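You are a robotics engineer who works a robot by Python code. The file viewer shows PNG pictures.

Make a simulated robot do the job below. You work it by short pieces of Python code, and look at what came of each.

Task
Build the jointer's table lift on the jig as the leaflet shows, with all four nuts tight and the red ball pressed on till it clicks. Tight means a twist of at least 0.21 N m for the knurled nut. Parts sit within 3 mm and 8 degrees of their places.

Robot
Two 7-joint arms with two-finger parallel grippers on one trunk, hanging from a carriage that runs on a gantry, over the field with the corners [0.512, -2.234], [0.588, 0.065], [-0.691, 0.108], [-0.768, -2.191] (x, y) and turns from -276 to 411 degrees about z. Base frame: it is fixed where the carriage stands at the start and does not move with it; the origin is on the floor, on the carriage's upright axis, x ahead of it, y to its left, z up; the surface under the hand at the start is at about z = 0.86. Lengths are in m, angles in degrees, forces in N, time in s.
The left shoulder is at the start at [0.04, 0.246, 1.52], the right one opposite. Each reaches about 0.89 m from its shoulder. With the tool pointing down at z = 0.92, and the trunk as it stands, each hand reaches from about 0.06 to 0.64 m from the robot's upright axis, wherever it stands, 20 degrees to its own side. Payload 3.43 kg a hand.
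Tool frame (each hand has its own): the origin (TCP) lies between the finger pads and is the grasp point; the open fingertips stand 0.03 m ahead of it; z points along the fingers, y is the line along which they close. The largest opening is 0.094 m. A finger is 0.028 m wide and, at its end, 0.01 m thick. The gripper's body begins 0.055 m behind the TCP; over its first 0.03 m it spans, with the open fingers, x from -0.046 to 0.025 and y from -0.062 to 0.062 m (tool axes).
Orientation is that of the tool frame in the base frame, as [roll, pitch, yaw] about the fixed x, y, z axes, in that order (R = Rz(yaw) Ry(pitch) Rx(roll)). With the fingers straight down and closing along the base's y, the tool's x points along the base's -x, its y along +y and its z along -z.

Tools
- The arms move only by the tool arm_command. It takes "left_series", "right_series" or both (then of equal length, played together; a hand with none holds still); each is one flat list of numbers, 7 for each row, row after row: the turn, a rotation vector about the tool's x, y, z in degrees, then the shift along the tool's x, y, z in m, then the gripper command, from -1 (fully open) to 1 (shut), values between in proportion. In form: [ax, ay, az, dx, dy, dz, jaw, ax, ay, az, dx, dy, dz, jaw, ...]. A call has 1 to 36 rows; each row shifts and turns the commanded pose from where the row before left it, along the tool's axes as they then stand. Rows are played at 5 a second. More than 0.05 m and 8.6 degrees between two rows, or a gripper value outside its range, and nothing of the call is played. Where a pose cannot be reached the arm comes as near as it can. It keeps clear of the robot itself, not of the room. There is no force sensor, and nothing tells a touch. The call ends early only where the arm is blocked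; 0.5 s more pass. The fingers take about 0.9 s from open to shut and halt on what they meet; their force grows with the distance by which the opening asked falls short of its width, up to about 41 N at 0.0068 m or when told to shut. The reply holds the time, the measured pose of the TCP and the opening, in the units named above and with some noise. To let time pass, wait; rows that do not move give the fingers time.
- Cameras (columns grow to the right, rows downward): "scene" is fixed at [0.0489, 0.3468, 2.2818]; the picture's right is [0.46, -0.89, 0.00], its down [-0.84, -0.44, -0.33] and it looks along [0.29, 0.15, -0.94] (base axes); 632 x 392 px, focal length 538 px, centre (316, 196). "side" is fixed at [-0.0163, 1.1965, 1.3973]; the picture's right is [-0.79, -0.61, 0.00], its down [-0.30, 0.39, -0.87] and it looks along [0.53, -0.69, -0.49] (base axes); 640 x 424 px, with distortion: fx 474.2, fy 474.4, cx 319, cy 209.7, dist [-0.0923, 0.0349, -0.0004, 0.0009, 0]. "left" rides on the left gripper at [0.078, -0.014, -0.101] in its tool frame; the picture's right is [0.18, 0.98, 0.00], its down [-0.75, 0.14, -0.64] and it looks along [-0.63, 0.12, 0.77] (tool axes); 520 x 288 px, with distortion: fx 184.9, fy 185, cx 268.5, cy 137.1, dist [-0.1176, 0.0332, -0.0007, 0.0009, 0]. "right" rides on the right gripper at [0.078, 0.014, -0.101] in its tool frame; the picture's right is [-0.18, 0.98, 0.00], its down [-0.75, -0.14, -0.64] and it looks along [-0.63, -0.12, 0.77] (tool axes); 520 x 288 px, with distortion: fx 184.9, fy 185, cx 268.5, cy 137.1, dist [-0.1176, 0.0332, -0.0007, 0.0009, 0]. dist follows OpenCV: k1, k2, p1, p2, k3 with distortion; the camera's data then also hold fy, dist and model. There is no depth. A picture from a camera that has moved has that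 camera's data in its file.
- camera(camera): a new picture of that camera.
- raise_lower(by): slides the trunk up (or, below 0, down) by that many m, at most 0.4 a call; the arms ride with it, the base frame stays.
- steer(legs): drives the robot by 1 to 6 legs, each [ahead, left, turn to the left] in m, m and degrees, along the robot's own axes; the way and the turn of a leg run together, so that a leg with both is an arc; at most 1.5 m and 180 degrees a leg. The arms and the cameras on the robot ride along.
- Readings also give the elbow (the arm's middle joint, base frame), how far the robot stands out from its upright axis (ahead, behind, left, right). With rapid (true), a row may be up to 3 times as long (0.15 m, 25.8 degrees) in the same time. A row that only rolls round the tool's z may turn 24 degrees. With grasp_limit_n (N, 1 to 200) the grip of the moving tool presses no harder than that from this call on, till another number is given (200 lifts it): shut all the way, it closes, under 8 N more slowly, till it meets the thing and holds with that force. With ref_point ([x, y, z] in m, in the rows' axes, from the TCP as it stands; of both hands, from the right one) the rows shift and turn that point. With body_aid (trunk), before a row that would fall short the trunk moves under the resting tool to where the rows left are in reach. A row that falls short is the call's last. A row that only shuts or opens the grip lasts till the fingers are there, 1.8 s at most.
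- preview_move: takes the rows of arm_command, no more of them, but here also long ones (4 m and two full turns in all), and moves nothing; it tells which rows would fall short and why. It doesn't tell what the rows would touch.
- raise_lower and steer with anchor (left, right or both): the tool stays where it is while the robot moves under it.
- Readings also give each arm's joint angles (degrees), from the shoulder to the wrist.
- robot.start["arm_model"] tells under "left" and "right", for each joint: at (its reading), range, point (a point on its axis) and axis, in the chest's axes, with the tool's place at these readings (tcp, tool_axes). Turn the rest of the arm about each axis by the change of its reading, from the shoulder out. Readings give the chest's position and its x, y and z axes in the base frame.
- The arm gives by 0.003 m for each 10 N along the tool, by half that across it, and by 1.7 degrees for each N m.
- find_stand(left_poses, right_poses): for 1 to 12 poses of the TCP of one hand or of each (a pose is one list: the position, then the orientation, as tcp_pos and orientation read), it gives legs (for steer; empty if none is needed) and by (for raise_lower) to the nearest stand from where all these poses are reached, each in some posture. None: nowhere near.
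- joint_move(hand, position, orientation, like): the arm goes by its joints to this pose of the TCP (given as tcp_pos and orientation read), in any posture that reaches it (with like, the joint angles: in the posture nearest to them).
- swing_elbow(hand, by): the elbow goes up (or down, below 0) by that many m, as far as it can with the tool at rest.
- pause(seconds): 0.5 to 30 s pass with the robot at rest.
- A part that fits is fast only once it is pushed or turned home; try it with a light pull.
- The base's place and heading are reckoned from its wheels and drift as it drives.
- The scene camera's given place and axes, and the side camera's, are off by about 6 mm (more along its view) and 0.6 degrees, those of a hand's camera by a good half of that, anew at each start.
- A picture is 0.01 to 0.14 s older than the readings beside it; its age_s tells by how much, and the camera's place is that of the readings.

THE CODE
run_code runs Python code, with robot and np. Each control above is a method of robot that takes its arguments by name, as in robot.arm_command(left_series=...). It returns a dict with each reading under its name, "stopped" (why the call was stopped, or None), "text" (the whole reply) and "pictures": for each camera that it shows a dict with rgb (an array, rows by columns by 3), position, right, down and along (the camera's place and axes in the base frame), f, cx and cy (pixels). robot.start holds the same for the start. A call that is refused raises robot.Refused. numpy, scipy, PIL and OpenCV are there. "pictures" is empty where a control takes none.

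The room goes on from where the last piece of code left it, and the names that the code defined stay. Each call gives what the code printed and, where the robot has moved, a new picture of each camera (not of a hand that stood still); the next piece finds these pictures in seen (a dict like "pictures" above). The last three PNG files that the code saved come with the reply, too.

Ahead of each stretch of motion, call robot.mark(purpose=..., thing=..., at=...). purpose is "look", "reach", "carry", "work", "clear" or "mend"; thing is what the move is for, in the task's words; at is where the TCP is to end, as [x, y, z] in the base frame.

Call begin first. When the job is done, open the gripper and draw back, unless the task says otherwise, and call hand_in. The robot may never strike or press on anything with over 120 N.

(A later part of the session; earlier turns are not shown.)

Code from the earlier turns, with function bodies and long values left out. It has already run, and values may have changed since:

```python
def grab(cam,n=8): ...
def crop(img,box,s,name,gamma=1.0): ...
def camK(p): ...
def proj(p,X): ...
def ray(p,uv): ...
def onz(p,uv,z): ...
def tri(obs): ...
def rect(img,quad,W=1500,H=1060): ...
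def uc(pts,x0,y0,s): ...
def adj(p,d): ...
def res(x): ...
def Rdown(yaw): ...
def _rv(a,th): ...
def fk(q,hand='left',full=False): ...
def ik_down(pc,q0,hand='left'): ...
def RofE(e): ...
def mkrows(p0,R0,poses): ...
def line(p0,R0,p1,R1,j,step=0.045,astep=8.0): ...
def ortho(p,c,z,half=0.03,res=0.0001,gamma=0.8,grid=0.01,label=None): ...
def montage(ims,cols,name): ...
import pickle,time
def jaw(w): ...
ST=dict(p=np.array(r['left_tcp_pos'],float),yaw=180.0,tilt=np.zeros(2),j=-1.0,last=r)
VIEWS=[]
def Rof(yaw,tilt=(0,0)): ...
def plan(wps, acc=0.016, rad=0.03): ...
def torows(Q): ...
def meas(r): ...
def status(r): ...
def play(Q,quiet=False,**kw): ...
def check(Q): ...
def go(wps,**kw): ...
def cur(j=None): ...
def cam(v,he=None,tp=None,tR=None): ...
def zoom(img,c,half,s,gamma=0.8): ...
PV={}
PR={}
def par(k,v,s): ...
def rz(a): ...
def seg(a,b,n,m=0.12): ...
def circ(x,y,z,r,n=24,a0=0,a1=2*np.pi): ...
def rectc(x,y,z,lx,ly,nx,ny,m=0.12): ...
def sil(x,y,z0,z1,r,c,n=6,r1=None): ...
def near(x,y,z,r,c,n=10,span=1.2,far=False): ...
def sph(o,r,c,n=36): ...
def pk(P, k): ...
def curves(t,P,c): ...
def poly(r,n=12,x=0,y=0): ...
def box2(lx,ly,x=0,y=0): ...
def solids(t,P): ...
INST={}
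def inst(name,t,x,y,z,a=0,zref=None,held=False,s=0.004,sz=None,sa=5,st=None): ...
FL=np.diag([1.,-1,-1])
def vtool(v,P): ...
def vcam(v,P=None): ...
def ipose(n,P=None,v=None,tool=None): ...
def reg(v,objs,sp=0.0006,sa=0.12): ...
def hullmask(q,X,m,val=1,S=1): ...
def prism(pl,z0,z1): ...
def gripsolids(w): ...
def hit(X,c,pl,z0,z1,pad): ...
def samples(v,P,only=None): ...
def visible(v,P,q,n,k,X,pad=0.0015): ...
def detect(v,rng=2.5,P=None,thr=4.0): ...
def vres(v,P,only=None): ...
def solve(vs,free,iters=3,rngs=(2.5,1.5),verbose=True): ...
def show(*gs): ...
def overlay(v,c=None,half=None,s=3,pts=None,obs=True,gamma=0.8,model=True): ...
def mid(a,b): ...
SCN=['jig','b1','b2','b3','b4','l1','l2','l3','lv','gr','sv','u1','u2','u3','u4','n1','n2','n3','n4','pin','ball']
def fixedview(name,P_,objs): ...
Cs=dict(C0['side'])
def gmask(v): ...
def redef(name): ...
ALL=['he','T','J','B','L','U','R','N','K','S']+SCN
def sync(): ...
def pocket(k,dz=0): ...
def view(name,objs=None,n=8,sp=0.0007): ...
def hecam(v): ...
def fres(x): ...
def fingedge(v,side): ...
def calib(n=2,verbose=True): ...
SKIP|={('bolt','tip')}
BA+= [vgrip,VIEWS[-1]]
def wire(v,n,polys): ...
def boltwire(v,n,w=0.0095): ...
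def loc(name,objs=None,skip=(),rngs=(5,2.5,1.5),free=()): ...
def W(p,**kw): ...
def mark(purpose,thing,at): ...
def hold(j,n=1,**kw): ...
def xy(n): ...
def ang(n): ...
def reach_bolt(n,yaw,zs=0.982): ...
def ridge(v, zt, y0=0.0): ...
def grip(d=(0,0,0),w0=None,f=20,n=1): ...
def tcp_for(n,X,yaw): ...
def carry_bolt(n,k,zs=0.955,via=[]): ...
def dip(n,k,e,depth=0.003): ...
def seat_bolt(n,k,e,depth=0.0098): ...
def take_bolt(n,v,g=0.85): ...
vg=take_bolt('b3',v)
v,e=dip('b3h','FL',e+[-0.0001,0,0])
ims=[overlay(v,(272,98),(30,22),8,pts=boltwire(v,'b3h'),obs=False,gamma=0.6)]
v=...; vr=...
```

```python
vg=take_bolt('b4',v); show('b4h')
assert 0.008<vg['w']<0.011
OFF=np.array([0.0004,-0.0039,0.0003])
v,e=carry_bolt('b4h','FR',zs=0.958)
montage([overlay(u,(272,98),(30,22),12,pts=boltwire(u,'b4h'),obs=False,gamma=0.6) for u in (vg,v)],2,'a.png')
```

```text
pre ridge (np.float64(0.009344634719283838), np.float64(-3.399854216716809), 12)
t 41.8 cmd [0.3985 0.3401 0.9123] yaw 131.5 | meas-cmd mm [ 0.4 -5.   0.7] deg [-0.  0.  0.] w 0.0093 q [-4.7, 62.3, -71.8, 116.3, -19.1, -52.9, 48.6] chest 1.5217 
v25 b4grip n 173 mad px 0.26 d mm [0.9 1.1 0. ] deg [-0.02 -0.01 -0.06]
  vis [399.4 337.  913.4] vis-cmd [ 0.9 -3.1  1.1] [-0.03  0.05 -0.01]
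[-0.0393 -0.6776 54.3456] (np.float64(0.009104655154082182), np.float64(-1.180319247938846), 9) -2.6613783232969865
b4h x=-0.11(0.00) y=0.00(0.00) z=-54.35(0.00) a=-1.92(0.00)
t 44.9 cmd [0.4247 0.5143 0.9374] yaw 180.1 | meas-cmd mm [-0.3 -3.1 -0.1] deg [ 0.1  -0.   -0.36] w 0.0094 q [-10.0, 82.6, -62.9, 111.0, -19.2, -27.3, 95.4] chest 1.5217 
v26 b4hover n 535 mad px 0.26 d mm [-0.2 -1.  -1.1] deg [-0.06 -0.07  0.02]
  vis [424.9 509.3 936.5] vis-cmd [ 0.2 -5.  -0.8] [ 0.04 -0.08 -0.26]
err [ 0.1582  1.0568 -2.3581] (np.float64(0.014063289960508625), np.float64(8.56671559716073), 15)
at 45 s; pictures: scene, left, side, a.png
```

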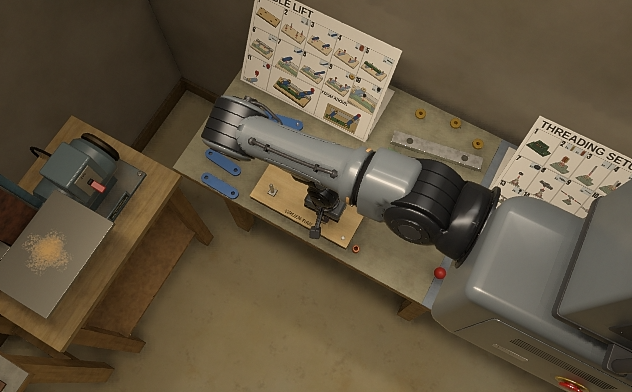

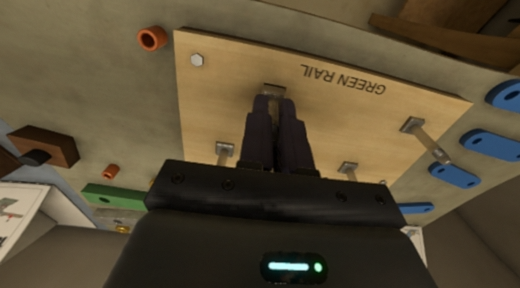

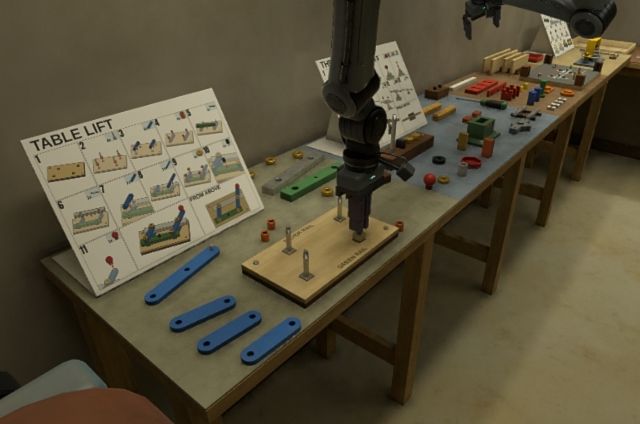

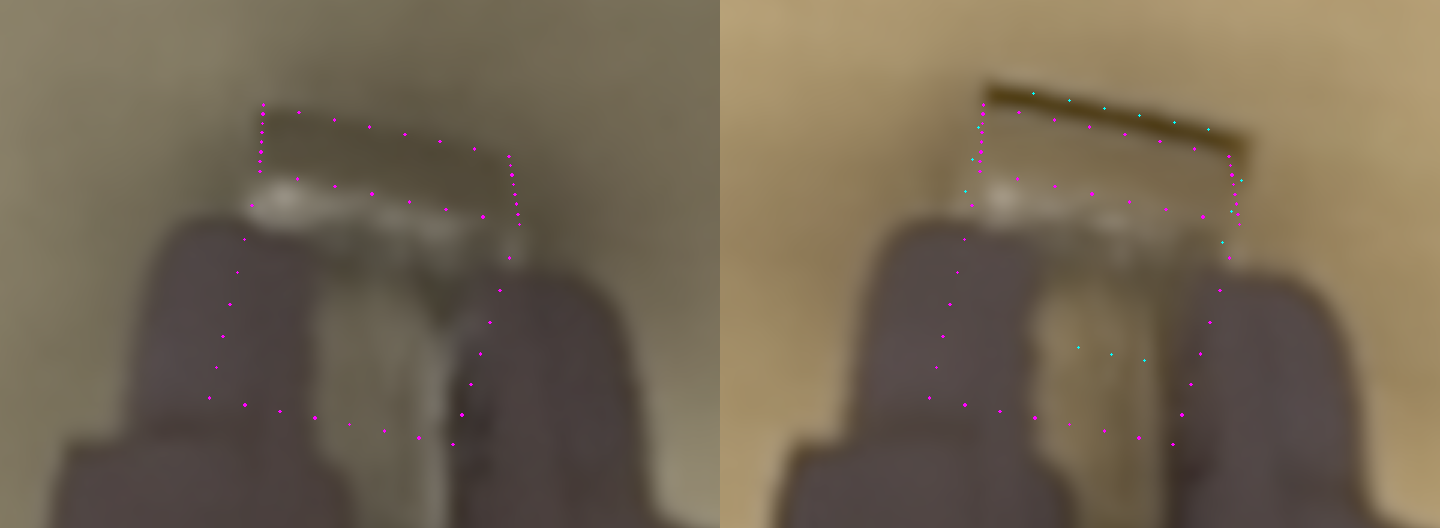

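```python
v,e=dip('b4h','FR',e)
ims=[overlay(v,(272,98),(30,22),8,pts=boltwire(v,'b4h'),obs=False,gamma=0.6)]
if e[2]>0.0022:
    vr=seat_bolt('b4h','FR',e,0.0095); ims.append(overlay(vr,(272,98),(30,22),8,obs=False,gamma=0.6))
    BA+=[u for u in VIEWS if u['name'] in('b2hover','b3hover','b4hover')]
    vs2=fixedview('side_2',dict(Cs,rgb=grab('side',6)['rgb']),[n for n in SCN if n not in('FR','BR','n1','u4','n4','u3','pin','gr','sv')]); BA.append(vs2)
    t0=time.time(); calib(2,verbose=False); print(time.time()-t0); show('he','T','J','B','L','U','R','N','jig','BL','BR','FL','FR','l1','l2','l3','lv')
    ims.append(overlay(vs2,(315,245),(50,42),5,obs=False))
montage(ims,3,'a.png')
```

```text
t 45.7 cmd [0.4249 0.5154 0.932 ] yaw 180.1 | meas-cmd mm [-0.5 -3.7  0.3] deg [-0.1   0.   -0.16] w 0.0094 q [-10.1, 82.1, -63.0, 110.0, -18.7, -26.8, 94.8] chest 1.5217 
v27 b4hin n 518 mad px 0.27 d mm [-0.2 -0.3 -0.7] deg [ 0.07 -0.11 -0.1 ]
  vis [424.3 510.9 932.2] vis-cmd [-0.6 -4.5  0.2] [-0.03 -0.1  -0.26]
err [ 0.7109 -0.454   2.0036] (np.float64(0.008513631083246861), np.float64(-4.990434784380852), 4)
at 46 s; pictures: scene, left, side, a.png
```

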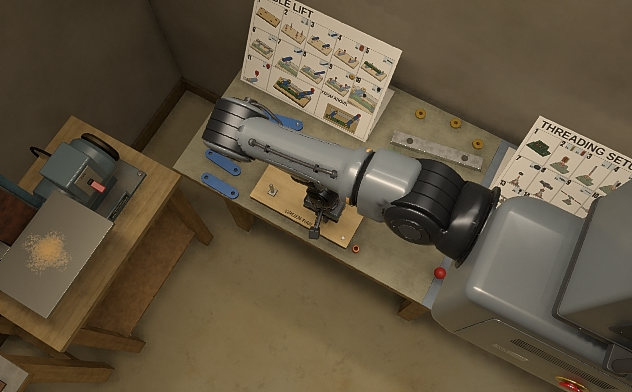

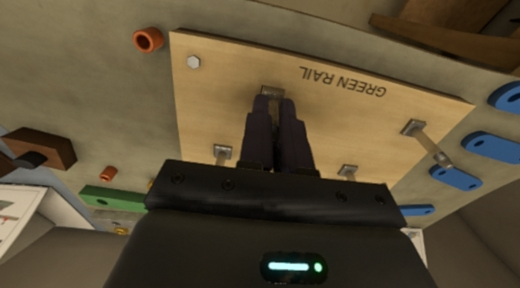

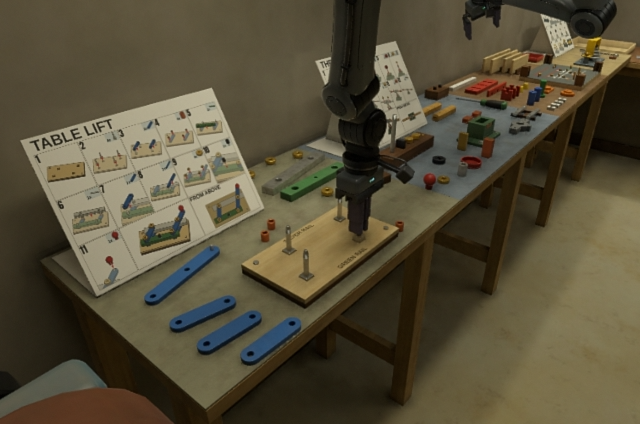

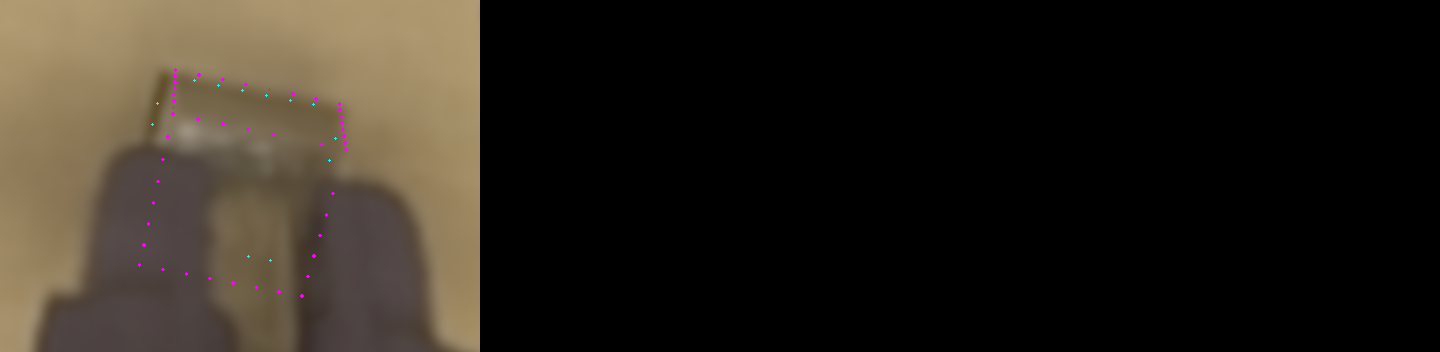

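```python
vr=seat_bolt('b4h','FR',e,0.0095); ims=[overlay(vr,(272,98),(30,22),10,obs=False,gamma=0.6)]
BA+=[u for u in VIEWS if u['name'] in('b2hover','b3hover','b4hover')]
vs2=fixedview('side_2',dict(Cs,rgb=grab('side',6)['rgb']),[n for n in SCN if n not in('FR','BR','n1','u4','n4','u3','pin','gr','sv')]); BA.append(vs2)
t0=time.time(); calib(2,verbose=False); print(time.time()-t0); show('he','T','J','B','L','U','R','N','jig','BL','BR','FL','FR','l1','l2','l3','lv')
ims.append(overlay(vs2,(315,245),(55,42),8,obs=False))
montage(ims,2,'a.png')
```

```text
t 46.3 cmd [0.4252 0.5151 0.9245] yaw 180.1 | meas-cmd mm [-0.1 -4.1  0.6] deg [ 0.    0.1  -0.16] w 0.0094 q [-10.0, 80.9, -62.9, 108.7, -18.9, -26.7, 94.3] chest 1.5218 
v28 b4hseat n 486 mad px 0.27 d mm [-0.7 -0.1  1.4] deg [ 0.03 -0.24 -0.13]
  vis [424.3 510.9 927. ] vis-cmd [-0.9 -4.3  2.5] [ 0.02 -0.1  -0.24]
err [ 0.7287 -0.4868  7.1638] (np.float64(0.009175671435396186), np.float64(0.5435219479150859), 8)
v29 b4hrel n 481 mad px 0.27 d mm [-0.1  0.3 -0.6] deg [-0.01 -0.08 -0.07]
  vis [425.  511.8 924. ] vis-cmd [-0.2 -3.3 -0.5] [-0.07  0.07 -0.23]
finger [ 0.0118  0.0001  0.0148 -0.0012 -0.0024]
19.855977058410645
he x=0.48(0.38) y=-3.05(0.14) z=-0.67(1.48) u=0.06(0.03) v=0.14(0.05) a=0.13(0.07) f=0.65(1.06)
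T z=858.72(1.48)
J w=160.07(0.13) l=300.47(0.23) p=20.73(0.30) cx=0.03(0.19) cy=0.02(0.17) dx=80.00(0.05) dy=160.01(0.05) sk=40.00(0.05)
B h=12.29(0.18) w=19.41(0.08) r=4.42(0.07) l=63.00(3.00) tr=2.00(0.50)
L s=89.43(0.05) e=119.89(0.23) w=29.66(0.06) t=8.99(0.17) r=5.17(0.03)
U h=18.67(0.14) r=8.91(0.05) ri=5.22(0.05)
R t=19.18(0.16) lg=229.83(0.32) ls=259.99(0.54) w=36.36(0.12) r=8.97(0.05) rc=4.19(0.09)
N h=13.49(0.20) r=15.01(0.08) ri=5.15(0.10)
jig x=466.76(0.28) y=569.13(0.20) z=21.05(0.15) a=-1.90(0.07)
BL x=508.72(0.32) y=627.98(0.25) z=-8.83(0.26) a=-2.32(0.99)
BR x=503.39(0.32) y=467.70(0.24) z=-9.16(0.25) a=-2.13(0.97)
FL x=430.50(0.33) y=670.39(0.26) z=-8.68(0.28) a=-2.05(1.07)
FR x=425.07(0.50) y=510.16(0.30) z=-10.04(1.10) a=-1.69(1.40)
l1 x=383.19(0.42) y=814.06(0.29) a=86.14(0.10)
l2 x=448.45(0.45) y=841.73(0.28) a=82.48(0.10)
l3 x=516.35(0.45) y=839.52(0.30) a=75.37(0.09)
lv x=625.52(0.46) y=825.25(0.37) a=-80.07(0.10)
at 47 s; pictures: scene, left, side, a.png
```

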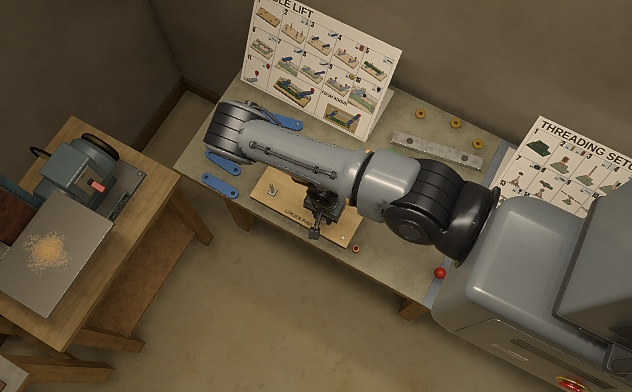

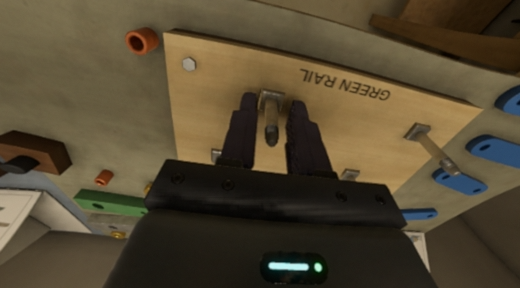

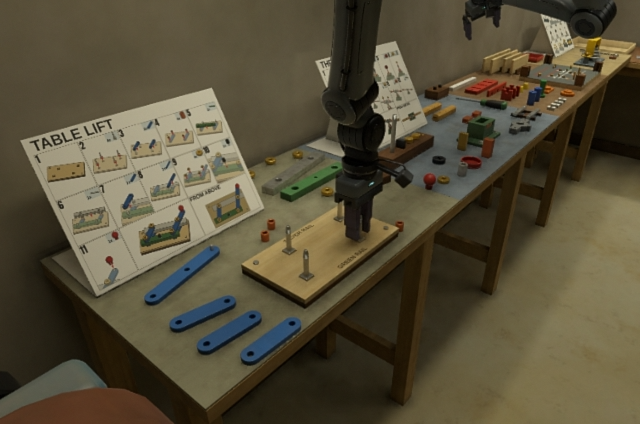

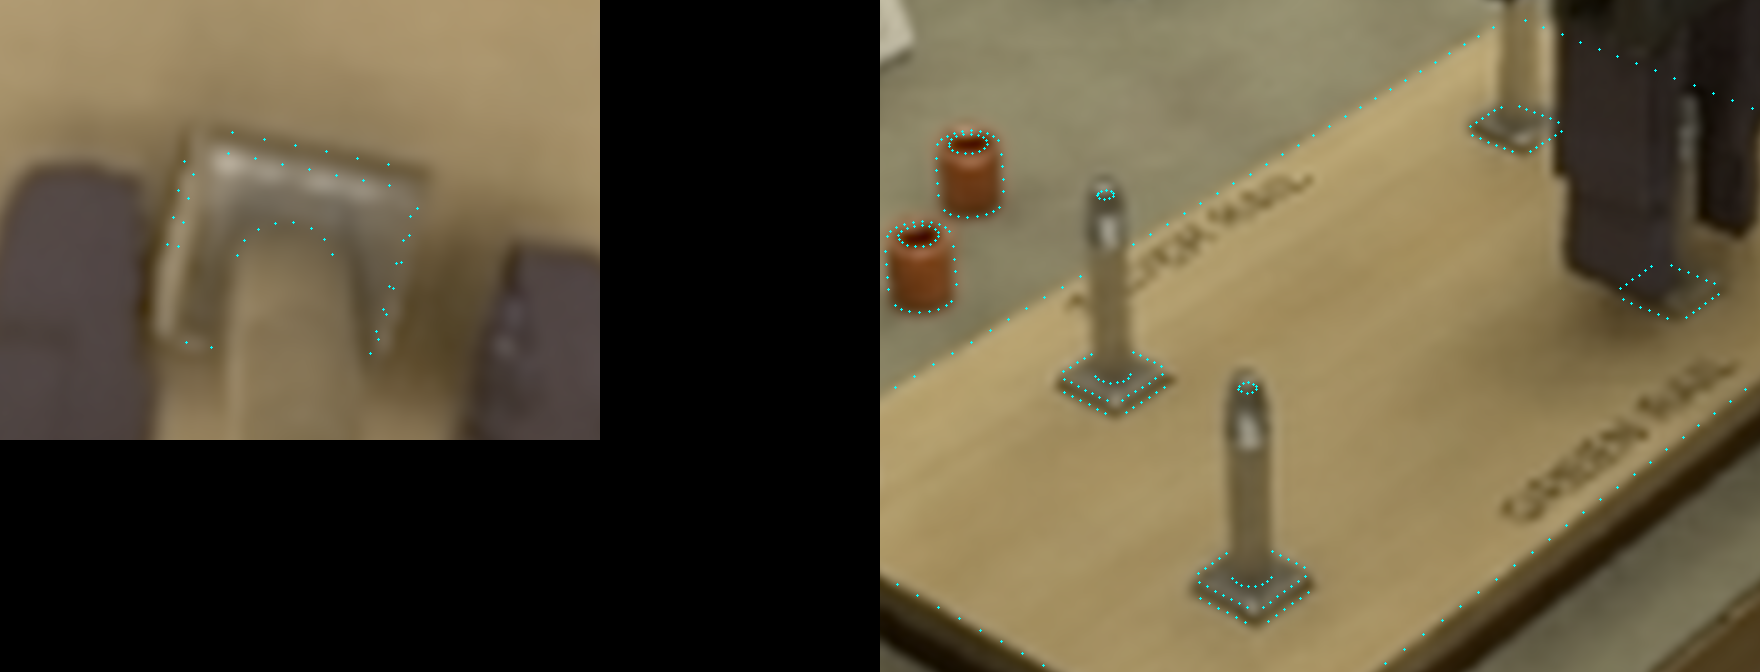

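```python
for k,a in [('jig.z',.020),('L.t',.008),('R.t',.018)]: PR[k]=(a,0.0001)
PR['B.l']=(0.065,1e-6);PV['B.l']=0.065
for k in('BL','BR','FL','FR'): PR[k+'.z']=(-0.0083,0.0003)
solve(BA,ALL+[v['id'] for v in BA],iters=2,rngs=(1.5,),verbose=False); show('he','T','B','L','U','R','N','jig','BL','BR','FL','FR','l1')
t=xy('l1'); mark('reach','first short link',[*t,0.892])
go([dict(z=0.985,v=0.035,r=0.015),W([*t,1.025],yaw=ang('l1'),w=0.048)])
r=robot.raise_lower(by=-0.07); ST['last']=r; ST['p'][2]-=0.07; status(r)
v=loc('l1hover'); BA.append(v); overlay(v).save('a.png')
```

```text
he x=0.41(0.37) y=-3.04(0.14) z=-0.53(1.48) u=0.06(0.03) v=0.15(0.05) a=0.13(0.07) f=0.78(1.05)
T z=859.49(1.48)
B h=11.56(0.12) w=19.37(0.07) r=4.42(0.07) tr=2.00(0.50)
L s=89.43(0.05) e=119.81(0.23) w=29.65(0.06) t=8.08(0.08) r=5.17(0.03)
U h=18.02(0.11) r=8.99(0.05) ri=5.22(0.05)
R t=18.19(0.08) lg=229.85(0.32) ls=260.01(0.54) w=36.36(0.12) r=8.97(0.05) rc=4.19(0.09)
N h=12.58(0.16) r=15.00(0.08) ri=5.16(0.10)
jig x=466.83(0.27) y=569.11(0.20) z=20.13(0.07) a=-1.90(0.07)
BL x=508.79(0.30) y=627.95(0.25) z=-8.14(0.18) a=-2.38(0.99)
BR x=503.41(0.31) y=467.69(0.23) z=-8.38(0.17) a=-2.33(0.97)
FL x=430.61(0.32) y=670.38(0.26) z=-8.06(0.19) a=-2.05(1.06)
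FR x=424.74(0.33) y=510.04(0.28) z=-8.37(0.29) a=-1.77(1.39)
l1 x=383.28(0.42) y=813.97(0.29) a=86.14(0.10)
t 50.9 cmd [0.3829 0.8179 1.0247] yaw 86.1 | meas-cmd mm [ 0.8 -1.6  0.5] deg [-0.19  0.11 -0.04] w 0.0482 q [-22.7, 99.0, -65.1, 76.6, -2.2, 21.9, -1.0] chest 1.5217 
t 52.3 cmd [0.3829 0.8179 0.9547] yaw 86.1 | meas-cmd mm [ 0.5 -0.2  0.2] deg [-0.09  0.11 -0.04] w 0.0482 q [-20.6, 98.7, -66.6, 76.5, -2.8, 21.8, -1.4] chest 1.451 
v30 l1hover n 328 mad px 0.26 d mm [3.2 0.8 0.4] deg [-0.06 -0.04 -0.02]
  vis [385.9 818.3 956.1] vis-cmd [3.  0.4 1.4] [-0.12  0.04 -0.02]
at 52 s; pictures: scene, right, left, side, a.png
```

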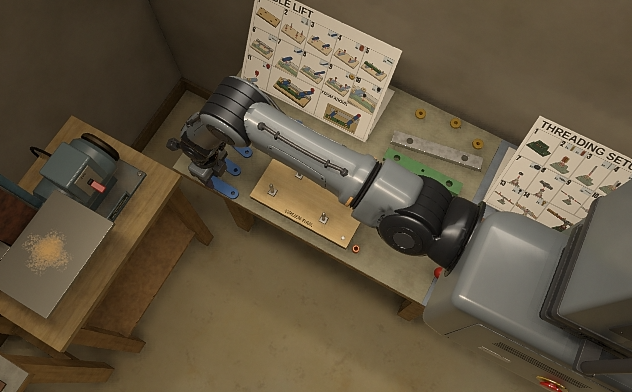

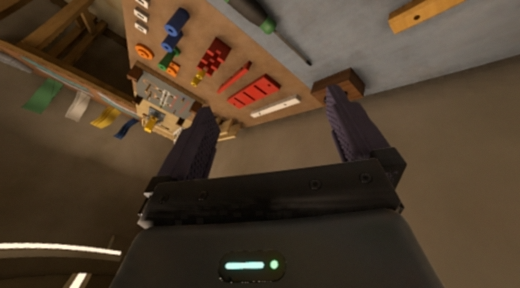

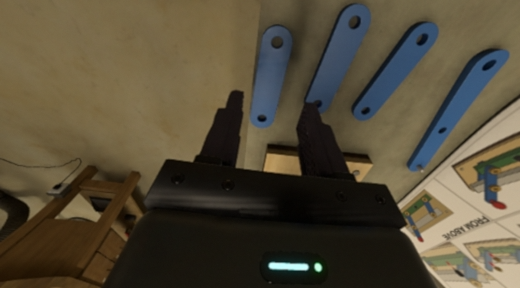

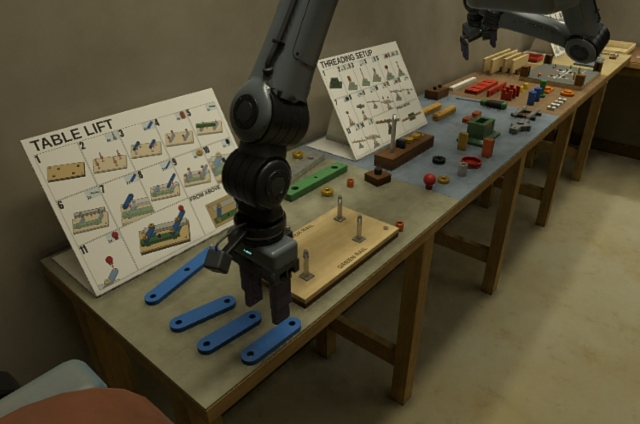

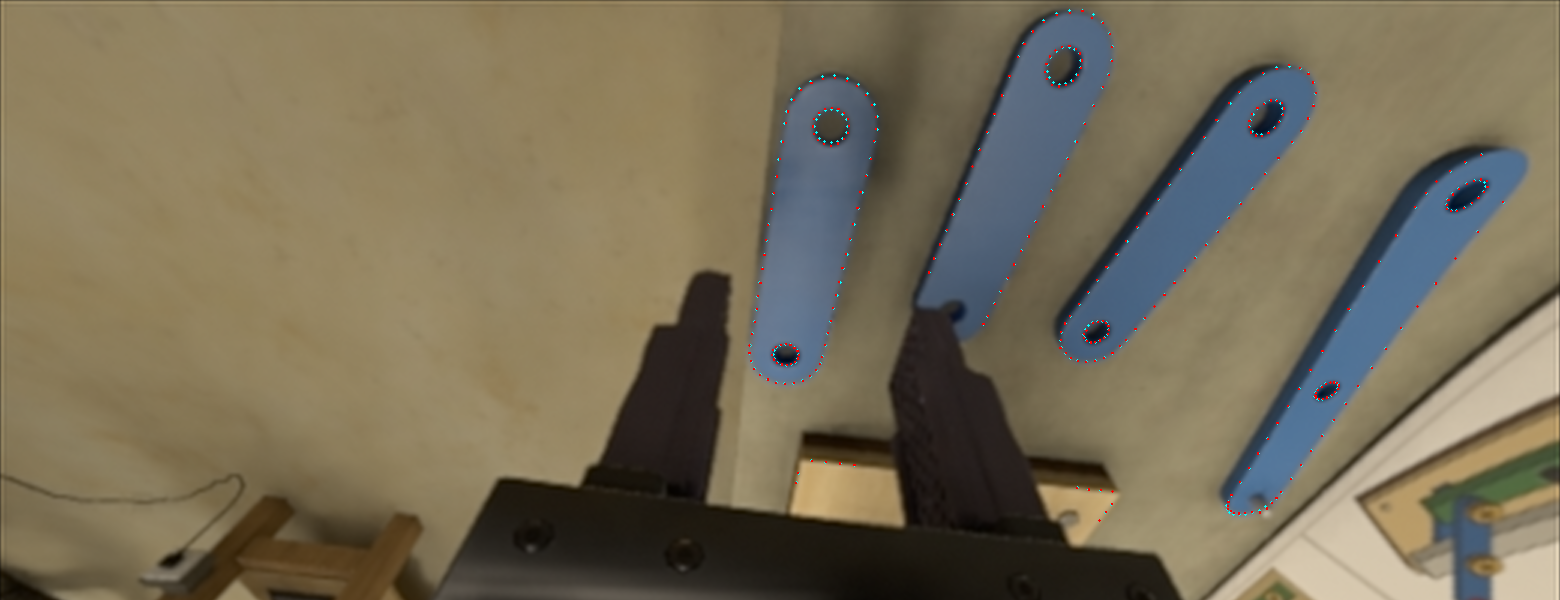

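```python
for u in VIEWS:
    for c in 'xyz': PR[u['id']+'.'+c]=(0,0.0009)
calib(1,verbose=True); show('he','T','jig','l1','l2')
def offnow(v): return vtool(v,PV)[0]-v['cmd'][:3]
OFF=offnow(v); print(OFF)
t=xy('l1'); go([W([*t,0.915],yaw=ang('l1'),v=0.02),W([*t,PV['T.z']+0.0318],v=0.008)])
v=loc('l1pre'); BA.append(v); tp,tR=vtool(v,PV); print('in tool',tR.T@(ipose('l1')[0]-tp)*1000)
sd=grab('side',4); montage([overlay(v,(268,90),(120,85),3.5),zoom(sd['rgb'],(270,325),(45,37),8)],2,'a.png')
```

```text
v0 start n 700 mad px 0.26 d mm [0.3 0.1 1.2] deg [ 0.01  0.07 -0.03]
v1 top n 720 mad px 0.21 d mm [-0.8  0.8  1.1] deg [-0.02  0.05 -0.07]
v2 b1hover n 494 mad px 0.21 d mm [1.1 0.2 0.8] deg [0.05 0.01 0.1 ]
side side n 1223 mad px 0.17 d mm [-2.9 -6.6 -1.1] deg [-0.03 -0.14  0.16]
scene scene n 1153 mad px 0.23 d mm [-0.5  2.4 -4.3] deg [-0.2  -0.08  0.04]
v3 b1pre n 383 mad px 0.25 d mm [0.1 0.3 0.2] deg [-0.02  0.01 -0.16]
v4 b1grip n 357 mad px 0.22 d mm [-0.2  0.4 -0.9] deg [0.   0.07 0.1 ]
v5 b1over n 556 mad px 0.22 d mm [-0.3 -0.7  0.5] deg [-0.03  0.04  0.05]
v11 b1rel n 514 mad px 0.23 d mm [-0.2  0.2  0.2] deg [ 0.03 -0.04 -0.03]
v12 b2pre n 508 mad px 0.30 d mm [-0.1  0.4 -0.6] deg [ 0.02  0.07 -0.04]
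v17 b2hrel n 345 mad px 0.22 d mm [ 0.6 -0.2 -0.4] deg [-0.02 -0.05 -0.06]
v18 b3pre n 142 mad px 0.23 d mm [1.4 0.5 0. ] deg [-0.02  0.03  0.01]
v23 b3hrel n 608 mad px 0.22 d mm [ 0.2 -0.1 -0.6] deg [-0.   -0.06 -0.02]
v24 b4pre n 210 mad px 0.35 d mm [ 1.3  0.9 -0.4] deg [-0.02 -0.01  0.01]
v29 b4hrel n 477 mad px 0.18 d mm [ 0.2 -0.1 -0.2] deg [-0.01  0.01 -0.03]
v14 b2hover n 384 mad px 0.19 d mm [ 0.6 -0.2  0.4] deg [-0.   -0.02 -0.05]
v20 b3hover n 658 mad px 0.21 d mm [-1.1 -0.2  0. ] deg [-0.03  0.01  0.06]
v26 b4hover n 536 mad px 0.18 d mm [ 0.1 -1.4 -0.6] deg [-0.06  0.04  0.06]
side side_2 n 753 mad px 0.16 d mm [-2.9 -6.6 -1.1] deg [-0.03 -0.14  0.16]
v30 l1hover n 329 mad px 0.25 d mm [2.2 0.6 0.5] deg [-0.06 -0.01 -0.03]
finger [ 0.0117  0.0001  0.0148 -0.001  -0.0025]
he x=0.71(0.38) y=-3.05(0.14) z=-0.56(1.48) u=0.05(0.03) v=0.10(0.04) a=0.00(0.07) f=1.35(0.97)
T z=859.51(1.48)
jig x=466.62(0.26) y=569.11(0.21) z=20.13(0.07) a=-1.77(0.07)
l1 x=382.48(0.38) y=813.69(0.30) a=86.25(0.09)
l2 x=447.69(0.41) y=841.52(0.29) a=82.60(0.09)
[0.0021 0.0002 0.0015]
t 53.7 cmd [0.3804 0.8135 0.8898] yaw 86.2 | meas-cmd mm [ 0.6 -0.8  1.1] deg [-0.2   0.01 -0.15] w 0.0477 q [-18.0, 86.4, -61.5, 65.1, -11.3, 21.1, -9.7] chest 1.4511 
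v31 l1pre n 247 mad px 0.30 d mm [ 1.1  1.1 -0.1] deg [-0.05  0.07 -0.01]
  vis [381.8 814.4 890.6] vis-cmd [1.4 0.9 0.8] [-0.18  0.06 -0.17]
in tool [-0.5537  0.7089 31.1034]
at 54 s; pictures: scene, left, side, a.png
```

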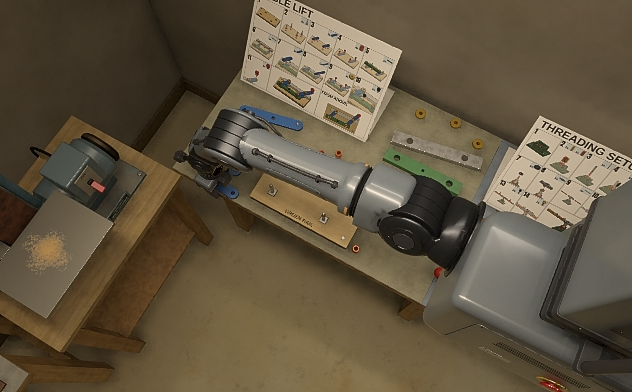

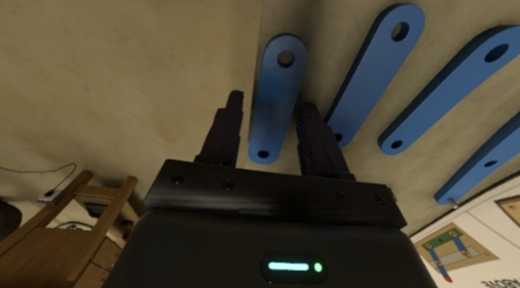

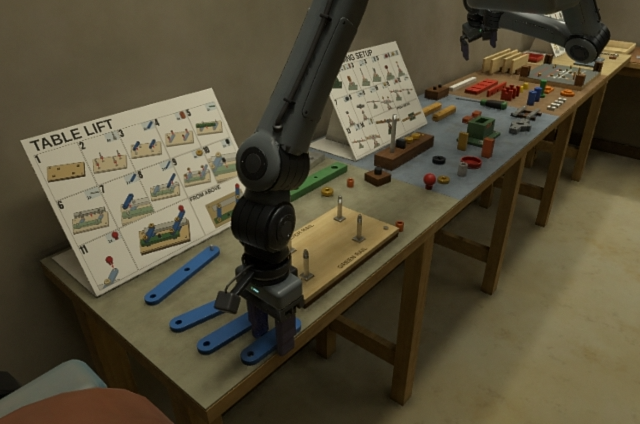

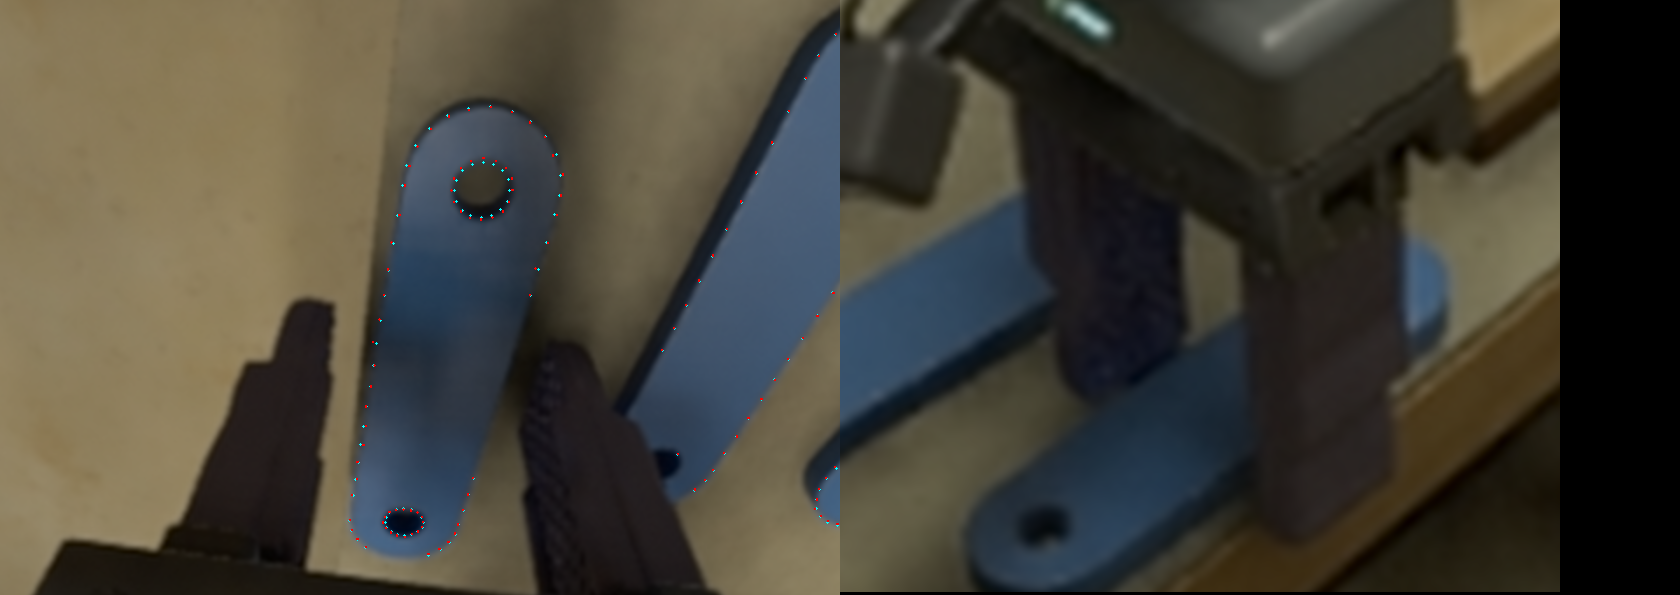

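```python
def take(n,v,w0,f=25,g=0.85,xy_corr=True,st=1.0,sx=0.002,sy=0.0004,dz=0.0):
    tp,tR=vtool(v,PV); b=tR.T@(ipose(n)[0]-tp); d=tR@np.array([0,b[1],0])*g if xy_corr=='y' else (ipose(n)[0]-tp)*g*bool(xy_corr); d[2]=dz
    grip(d,w0,f); SCN.remove(n); t=INST[n]['t']
    u=view(n+'grip'); u['occ']=[n]; solve([u],[u['id']],iters=2,rngs=(4,2,1.5)); u['occ']=[]
    tp,tR=vtool(u,PV); M=tR@FL; b=M.T@(ipose(n)[0]-tp); a=(ang(n)-ST['yaw']+90)%180-90 if t in('link','green','silver') else (ang(n)-ST['yaw']+180)%360-180
    if t in('link','green','silver','lever'): a=round(a/180)*180
    print('before',b*1000,'w',u['w'])
    inst(n+'h',t,b[0],0,b[2],a,held=True,s=sx,sz=0.0005,sa=1.0,st=st); PR[n+'h.y']=(0,sy)
    u['objs'].append(n+'h'); solve([u],[n+'h'],iters=2,rngs=(4,2,1.5),verbose=False); show(n+'h'); return u
def axis(k,z): return np.array([PV[k+'.x'],PV[k+'.y'],z])
def pairpose(a,b,z):
    A,B=axis(a,z),axis(b,z); return (A+B)/2,np.degrees(np.arctan2(*(B-A)[1::-1]))
def locheld(name,n,refit=True,**kw):
    v=loc(name,objs=SCN+[n],**kw)
    if refit: solve([v],[v['id'],n],iters=2,rngs=(2,1.5),verbose=False); show(n)
    return v
def holes(n,v):
    t,R=ipose(n,PV,v); s=PV['L.s']/2 if INST[n]['t'] in('link','lever') else PV['J.dy']/2
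    return t-R[:,0]*s,t+R[:,0]*s
def pairerr(n,v,a,b):
    A,B=holes(n,v); ea,eb=axis(a,A[2])-A,axis(b,B[2])-B; da=pairpose(a,b,0)[1]-np.degrees(np.arctan2(*(B-A)[1::-1])); da=(da+180)%360-180
    print('err',a,(ea*1000).round(1)[:2],b,(eb*1000).round(1)[:2],'z',A[2].round(4),B[2].round(4),'dyaw %.2f'%da); return (ea+eb)/2,da,(A[2]+B[2])/2
def carry_pair(n,a,b,z,zs,what,via=[],v1=0.03,zend=None):
    c,yw=pairpose(a,b,z); yaw=(yw-ang(n))%360; t=tcp_for(n,c,yaw); mark('carry',what,t if zend is None else t+[0,0,zend-z])
    go([dict(z=zs,v=v1,r=0.03)]+via+[W([*t[:2],zs],yaw=yaw,v=0.04,r=0.012),W(t,v=0.008)])
    v=locheld(n+'over',n); return v,pairerr(n,v,a,b)
vg=take('l1',v,0.036,xy_corr='y')
assert 0.026<vg['w']<0.031
OFF=np.array([0.001,-0.002,0.0005])
v,(e,da,zz)=carry_pair('l1h','BR','FR',0.943,0.990,'first short link onto the right bolts',zend=0.883)
montage([overlay(vg,(268,90),(120,85),3.2),overlay(v,(268,90),(120,85),3.2)],2,'a.png')
```

```text
t 55.3 cmd [0.381  0.8134 0.8898] yaw 86.2 | meas-cmd mm [ 2.  -0.7  0.8] deg [ 0.19 -0.11 -0.25] w 0.0297 q [-18.1, 86.5, -61.6, 65.7, -11.0, 20.6, -9.5] chest 1.451 
v32 l1grip n 188 mad px 0.27 d mm [ 0.9  1.1 -0.6] deg [-0.06  0.02 -0.01]
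before [ -0.0584   0.2013 -30.3348] w 0.0297
l1h x=-0.47(0.21) y=-0.20(0.17) z=-30.19(0.39) a=0.05(0.19) u=0.17(0.91) v=-0.30(0.38)
t 58.8 cmd [0.4625 0.4912 0.9727] yaw 151.8 | meas-cmd mm [-0.9 -4.   0.2] deg [ 0.13 -0.18 -0.31] w 0.0297 q [-6.4, 95.6, -55.5, 128.8, -32.2, -28.5, 81.7] chest 1.451 
v33 l1hover n 382 mad px 0.20 d mm [0.8 0.3 1.2] deg [-0.04 -0.1  -0.03]
  vis [462.1 487.8 974.3] vis-cmd [-0.5 -3.3  1.6] [ 0.12 -0.14 -0.36]
l1h x=-0.36(0.22) y=-0.07(0.16) z=-30.09(0.38) a=0.11(0.18) u=0.13(0.90) v=-0.30(0.40)
err BR [1.5 1.6] FR [1.6 1.1] z 0.9441 0.9444 dyaw 0.29
at 59 s; pictures: scene, left, side, a.png
```

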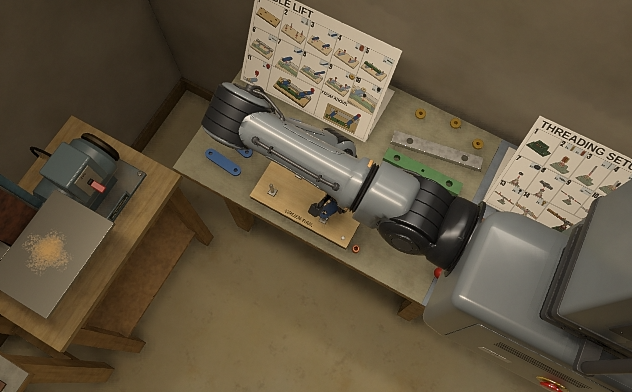

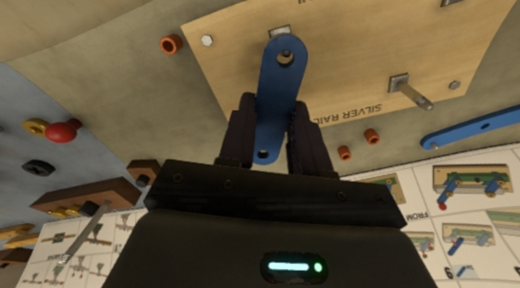

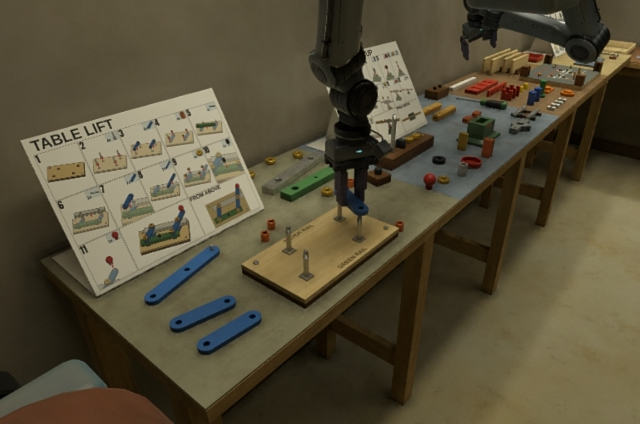

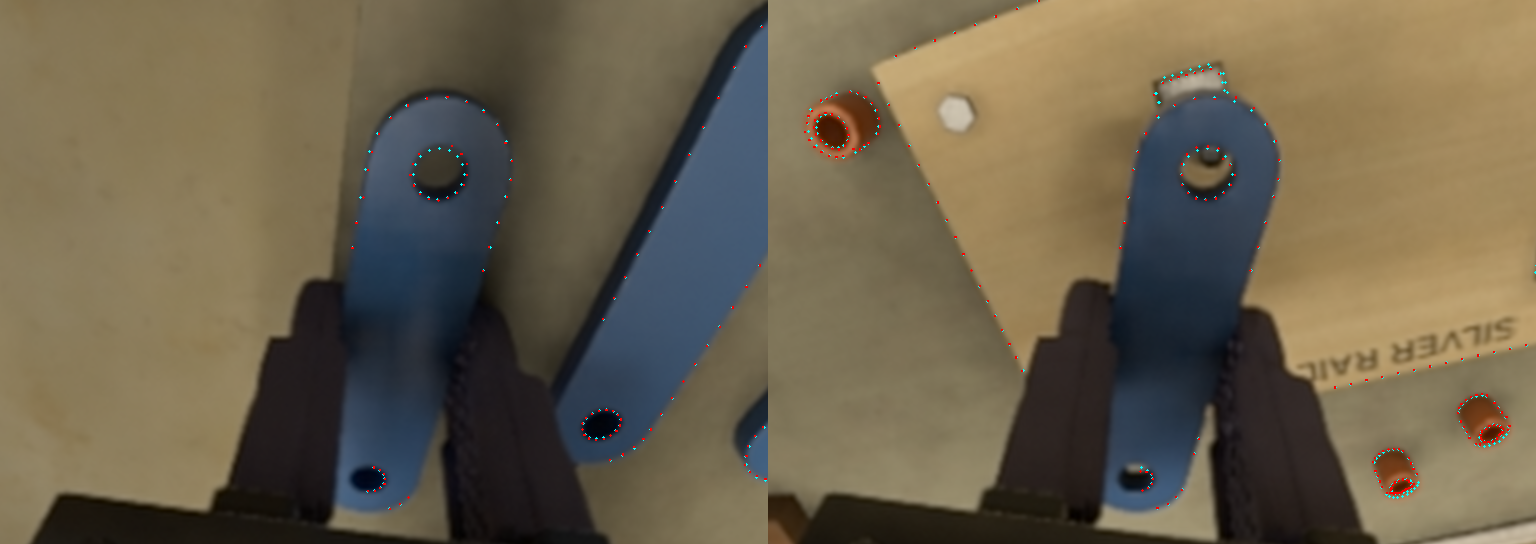

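```python
def thread(n,a,b,e,da,zz,z1,z2,vv=0.005):
    go([dict(d=[e[0],e[1],z1-zz],yaw=ST['yaw']+da,v=0.003,r=0.001),dict(d=[0,0,z2-z1],v=vv)])
    v=locheld(n+'on',n); return v,pairerr(n,v,a,b)
v,(e,da,zz)=thread('l1h','BR','FR',e,da,zz,0.939,0.918)
sd=grab('side',4); montage([overlay(v,(268,90),(120,85),3.2),zoom(sd['rgb'],(345,215),(40,34),8)],2,'a.png')
```

```text
t 60.6 cmd [0.4641 0.4925 0.9464] yaw 152.1 | meas-cmd mm [ 1.5 -1.6 -1.5] deg [ 0.   -0.   -0.19] w 0.0297 q [-6.9, 90.9, -55.6, 124.0, -31.8, -29.0, 79.2] chest 1.451 
v34 l1hon n 326 mad px 0.22 d mm [-0.5 -0.4 -0. ] deg [ 0.03 -0.06 -0.02]
  vis [464.1 490.1 945.7] vis-cmd [ 0.  -2.4 -0.7] [ 0.1  -0.06 -0.18]
l1h x=0.01(0.23) y=-0.18(0.17) z=-30.45(0.40) a=0.30(0.22) u=0.28(0.92) v=-0.30(0.49)
err BR [-0.5 -1.4] FR [ 0.1 -1. ] z 0.9151 0.9155 dyaw -0.36
at 61 s; pictures: scene, left, side, a.png
```

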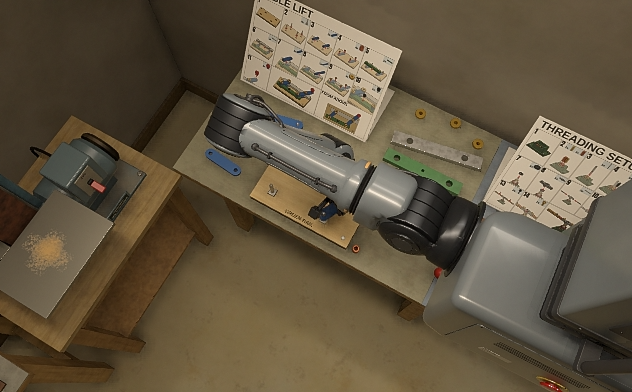

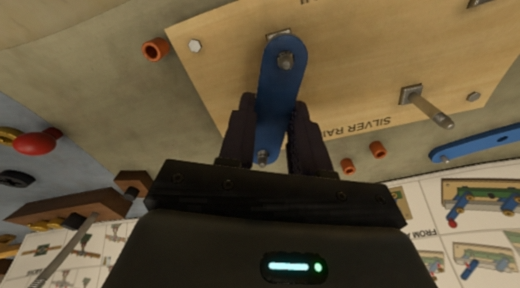

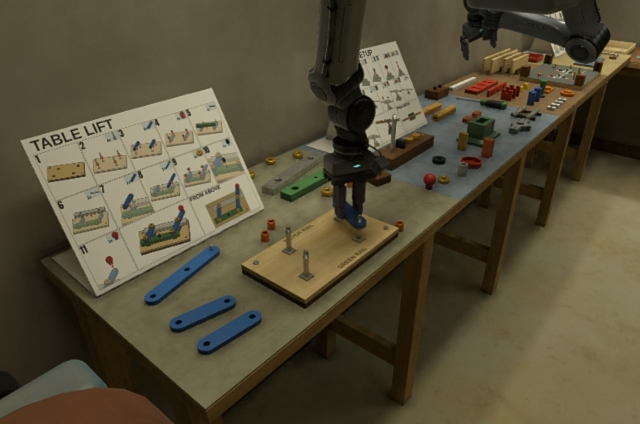

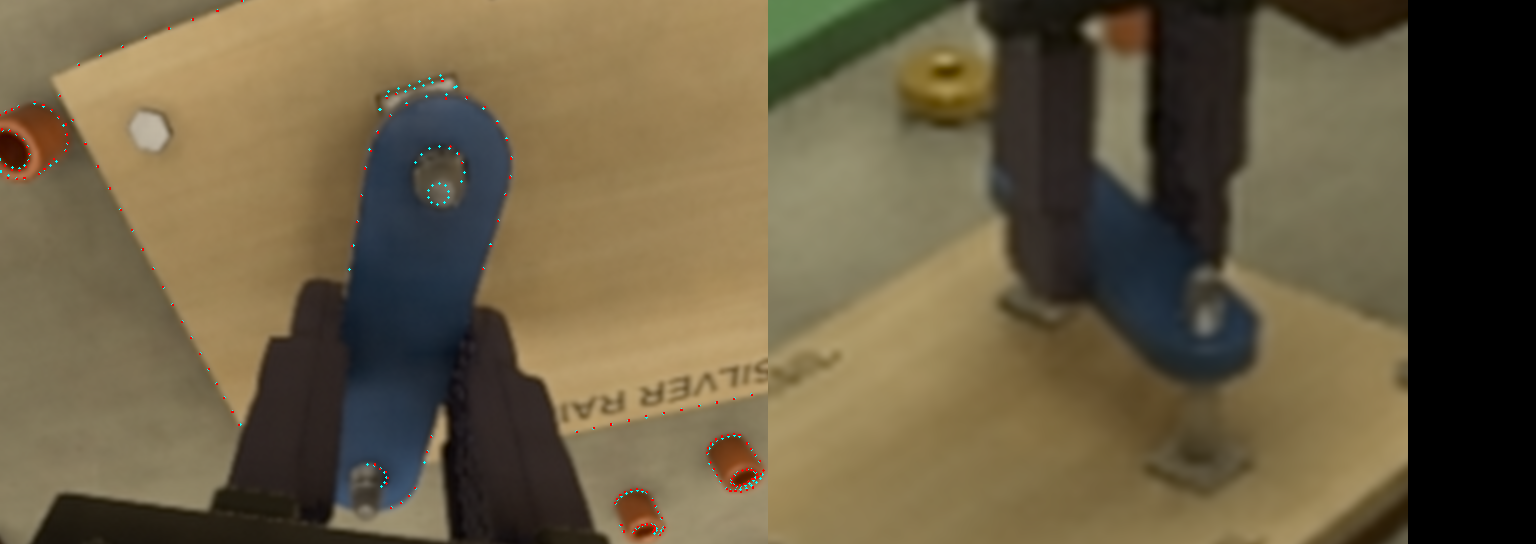

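```python
ZH=PV['T.z']+PV['jig.z']-0.0083+PV['B.h']; print(ZH)
def settle(n,a,b,e,da,zz,zs,w,new,g=0.8,over=0.0):
    go([dict(d=[e[0]*g,e[1]*g,-0.004],yaw=ST['yaw']+da*0.5,v=0.006,r=0.002),dict(d=[0,0,zs-over-zz+0.004],v=0.008)])
    v=locheld(n+'seat',n,refit=False); e,da,zz=pairerr(n,v,a,b); assert zz<zs+0.003
    t,R=ipose(n,PV,v); mark('clear',new[1],[*ST['p'][:2],0.985]); hold(jaw(w),quiet=True)
    inst(new[0],INST[n]['t'],t[0],t[1],zs,np.degrees(np.arctan2(R[1,0],R[0,0])),s=0.001,sz=0.001,sa=1); SCN.append(new[0]); ALL.append(new[0])
    v=loc(n+'rel',free=[new[0]]); show(new[0]); return v
for k in('BL','BR','FL','FR'): pass
vr=settle('l1h','BR','FR',e,da,zz,ZH,0.046,('LR0','first short link'))
overlay(vr,(268,90),(200,85),3.2).save('a.png')
```

```text
0.8828775445530808
t 61.9 cmd [0.4639 0.4916 0.914 ] yaw 151.9 | meas-cmd mm [ 0.3 -1.4  2.3] deg [-0.09  0.05 -0.11] w 0.0297 q [-7.3, 86.0, -56.1, 119.0, -30.8, -29.5, 75.7] chest 1.4512 
v35 l1hseat n 236 mad px 0.23 d mm [ 0.9  0.3 -0.3] deg [ 0.01 -0.11 -0.04]
  vis [464.  489.8 915.9] vis-cmd [ 0.1 -1.7  1.9] [-0.02 -0.07 -0.15]
err BR [-0.3 -1. ] FR [ 0.1 -0.8] z 0.8853 0.8856 dyaw -0.22
v36 l1hrel n 254 mad px 0.22 d mm [ 0.8  1.2 -0.4] deg [ 0.04 -0.12 -0.1 ]
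  vis [464.7 491.4 914.7] vis-cmd [ 0.8 -0.1  0.6] [ 0.03 -0.07 -0.14]
LR0 x=464.58(0.23) y=489.82(0.16) z=884.73(0.41) a=151.79(0.16)
at 63 s; pictures: scene, left, side, a.png
```

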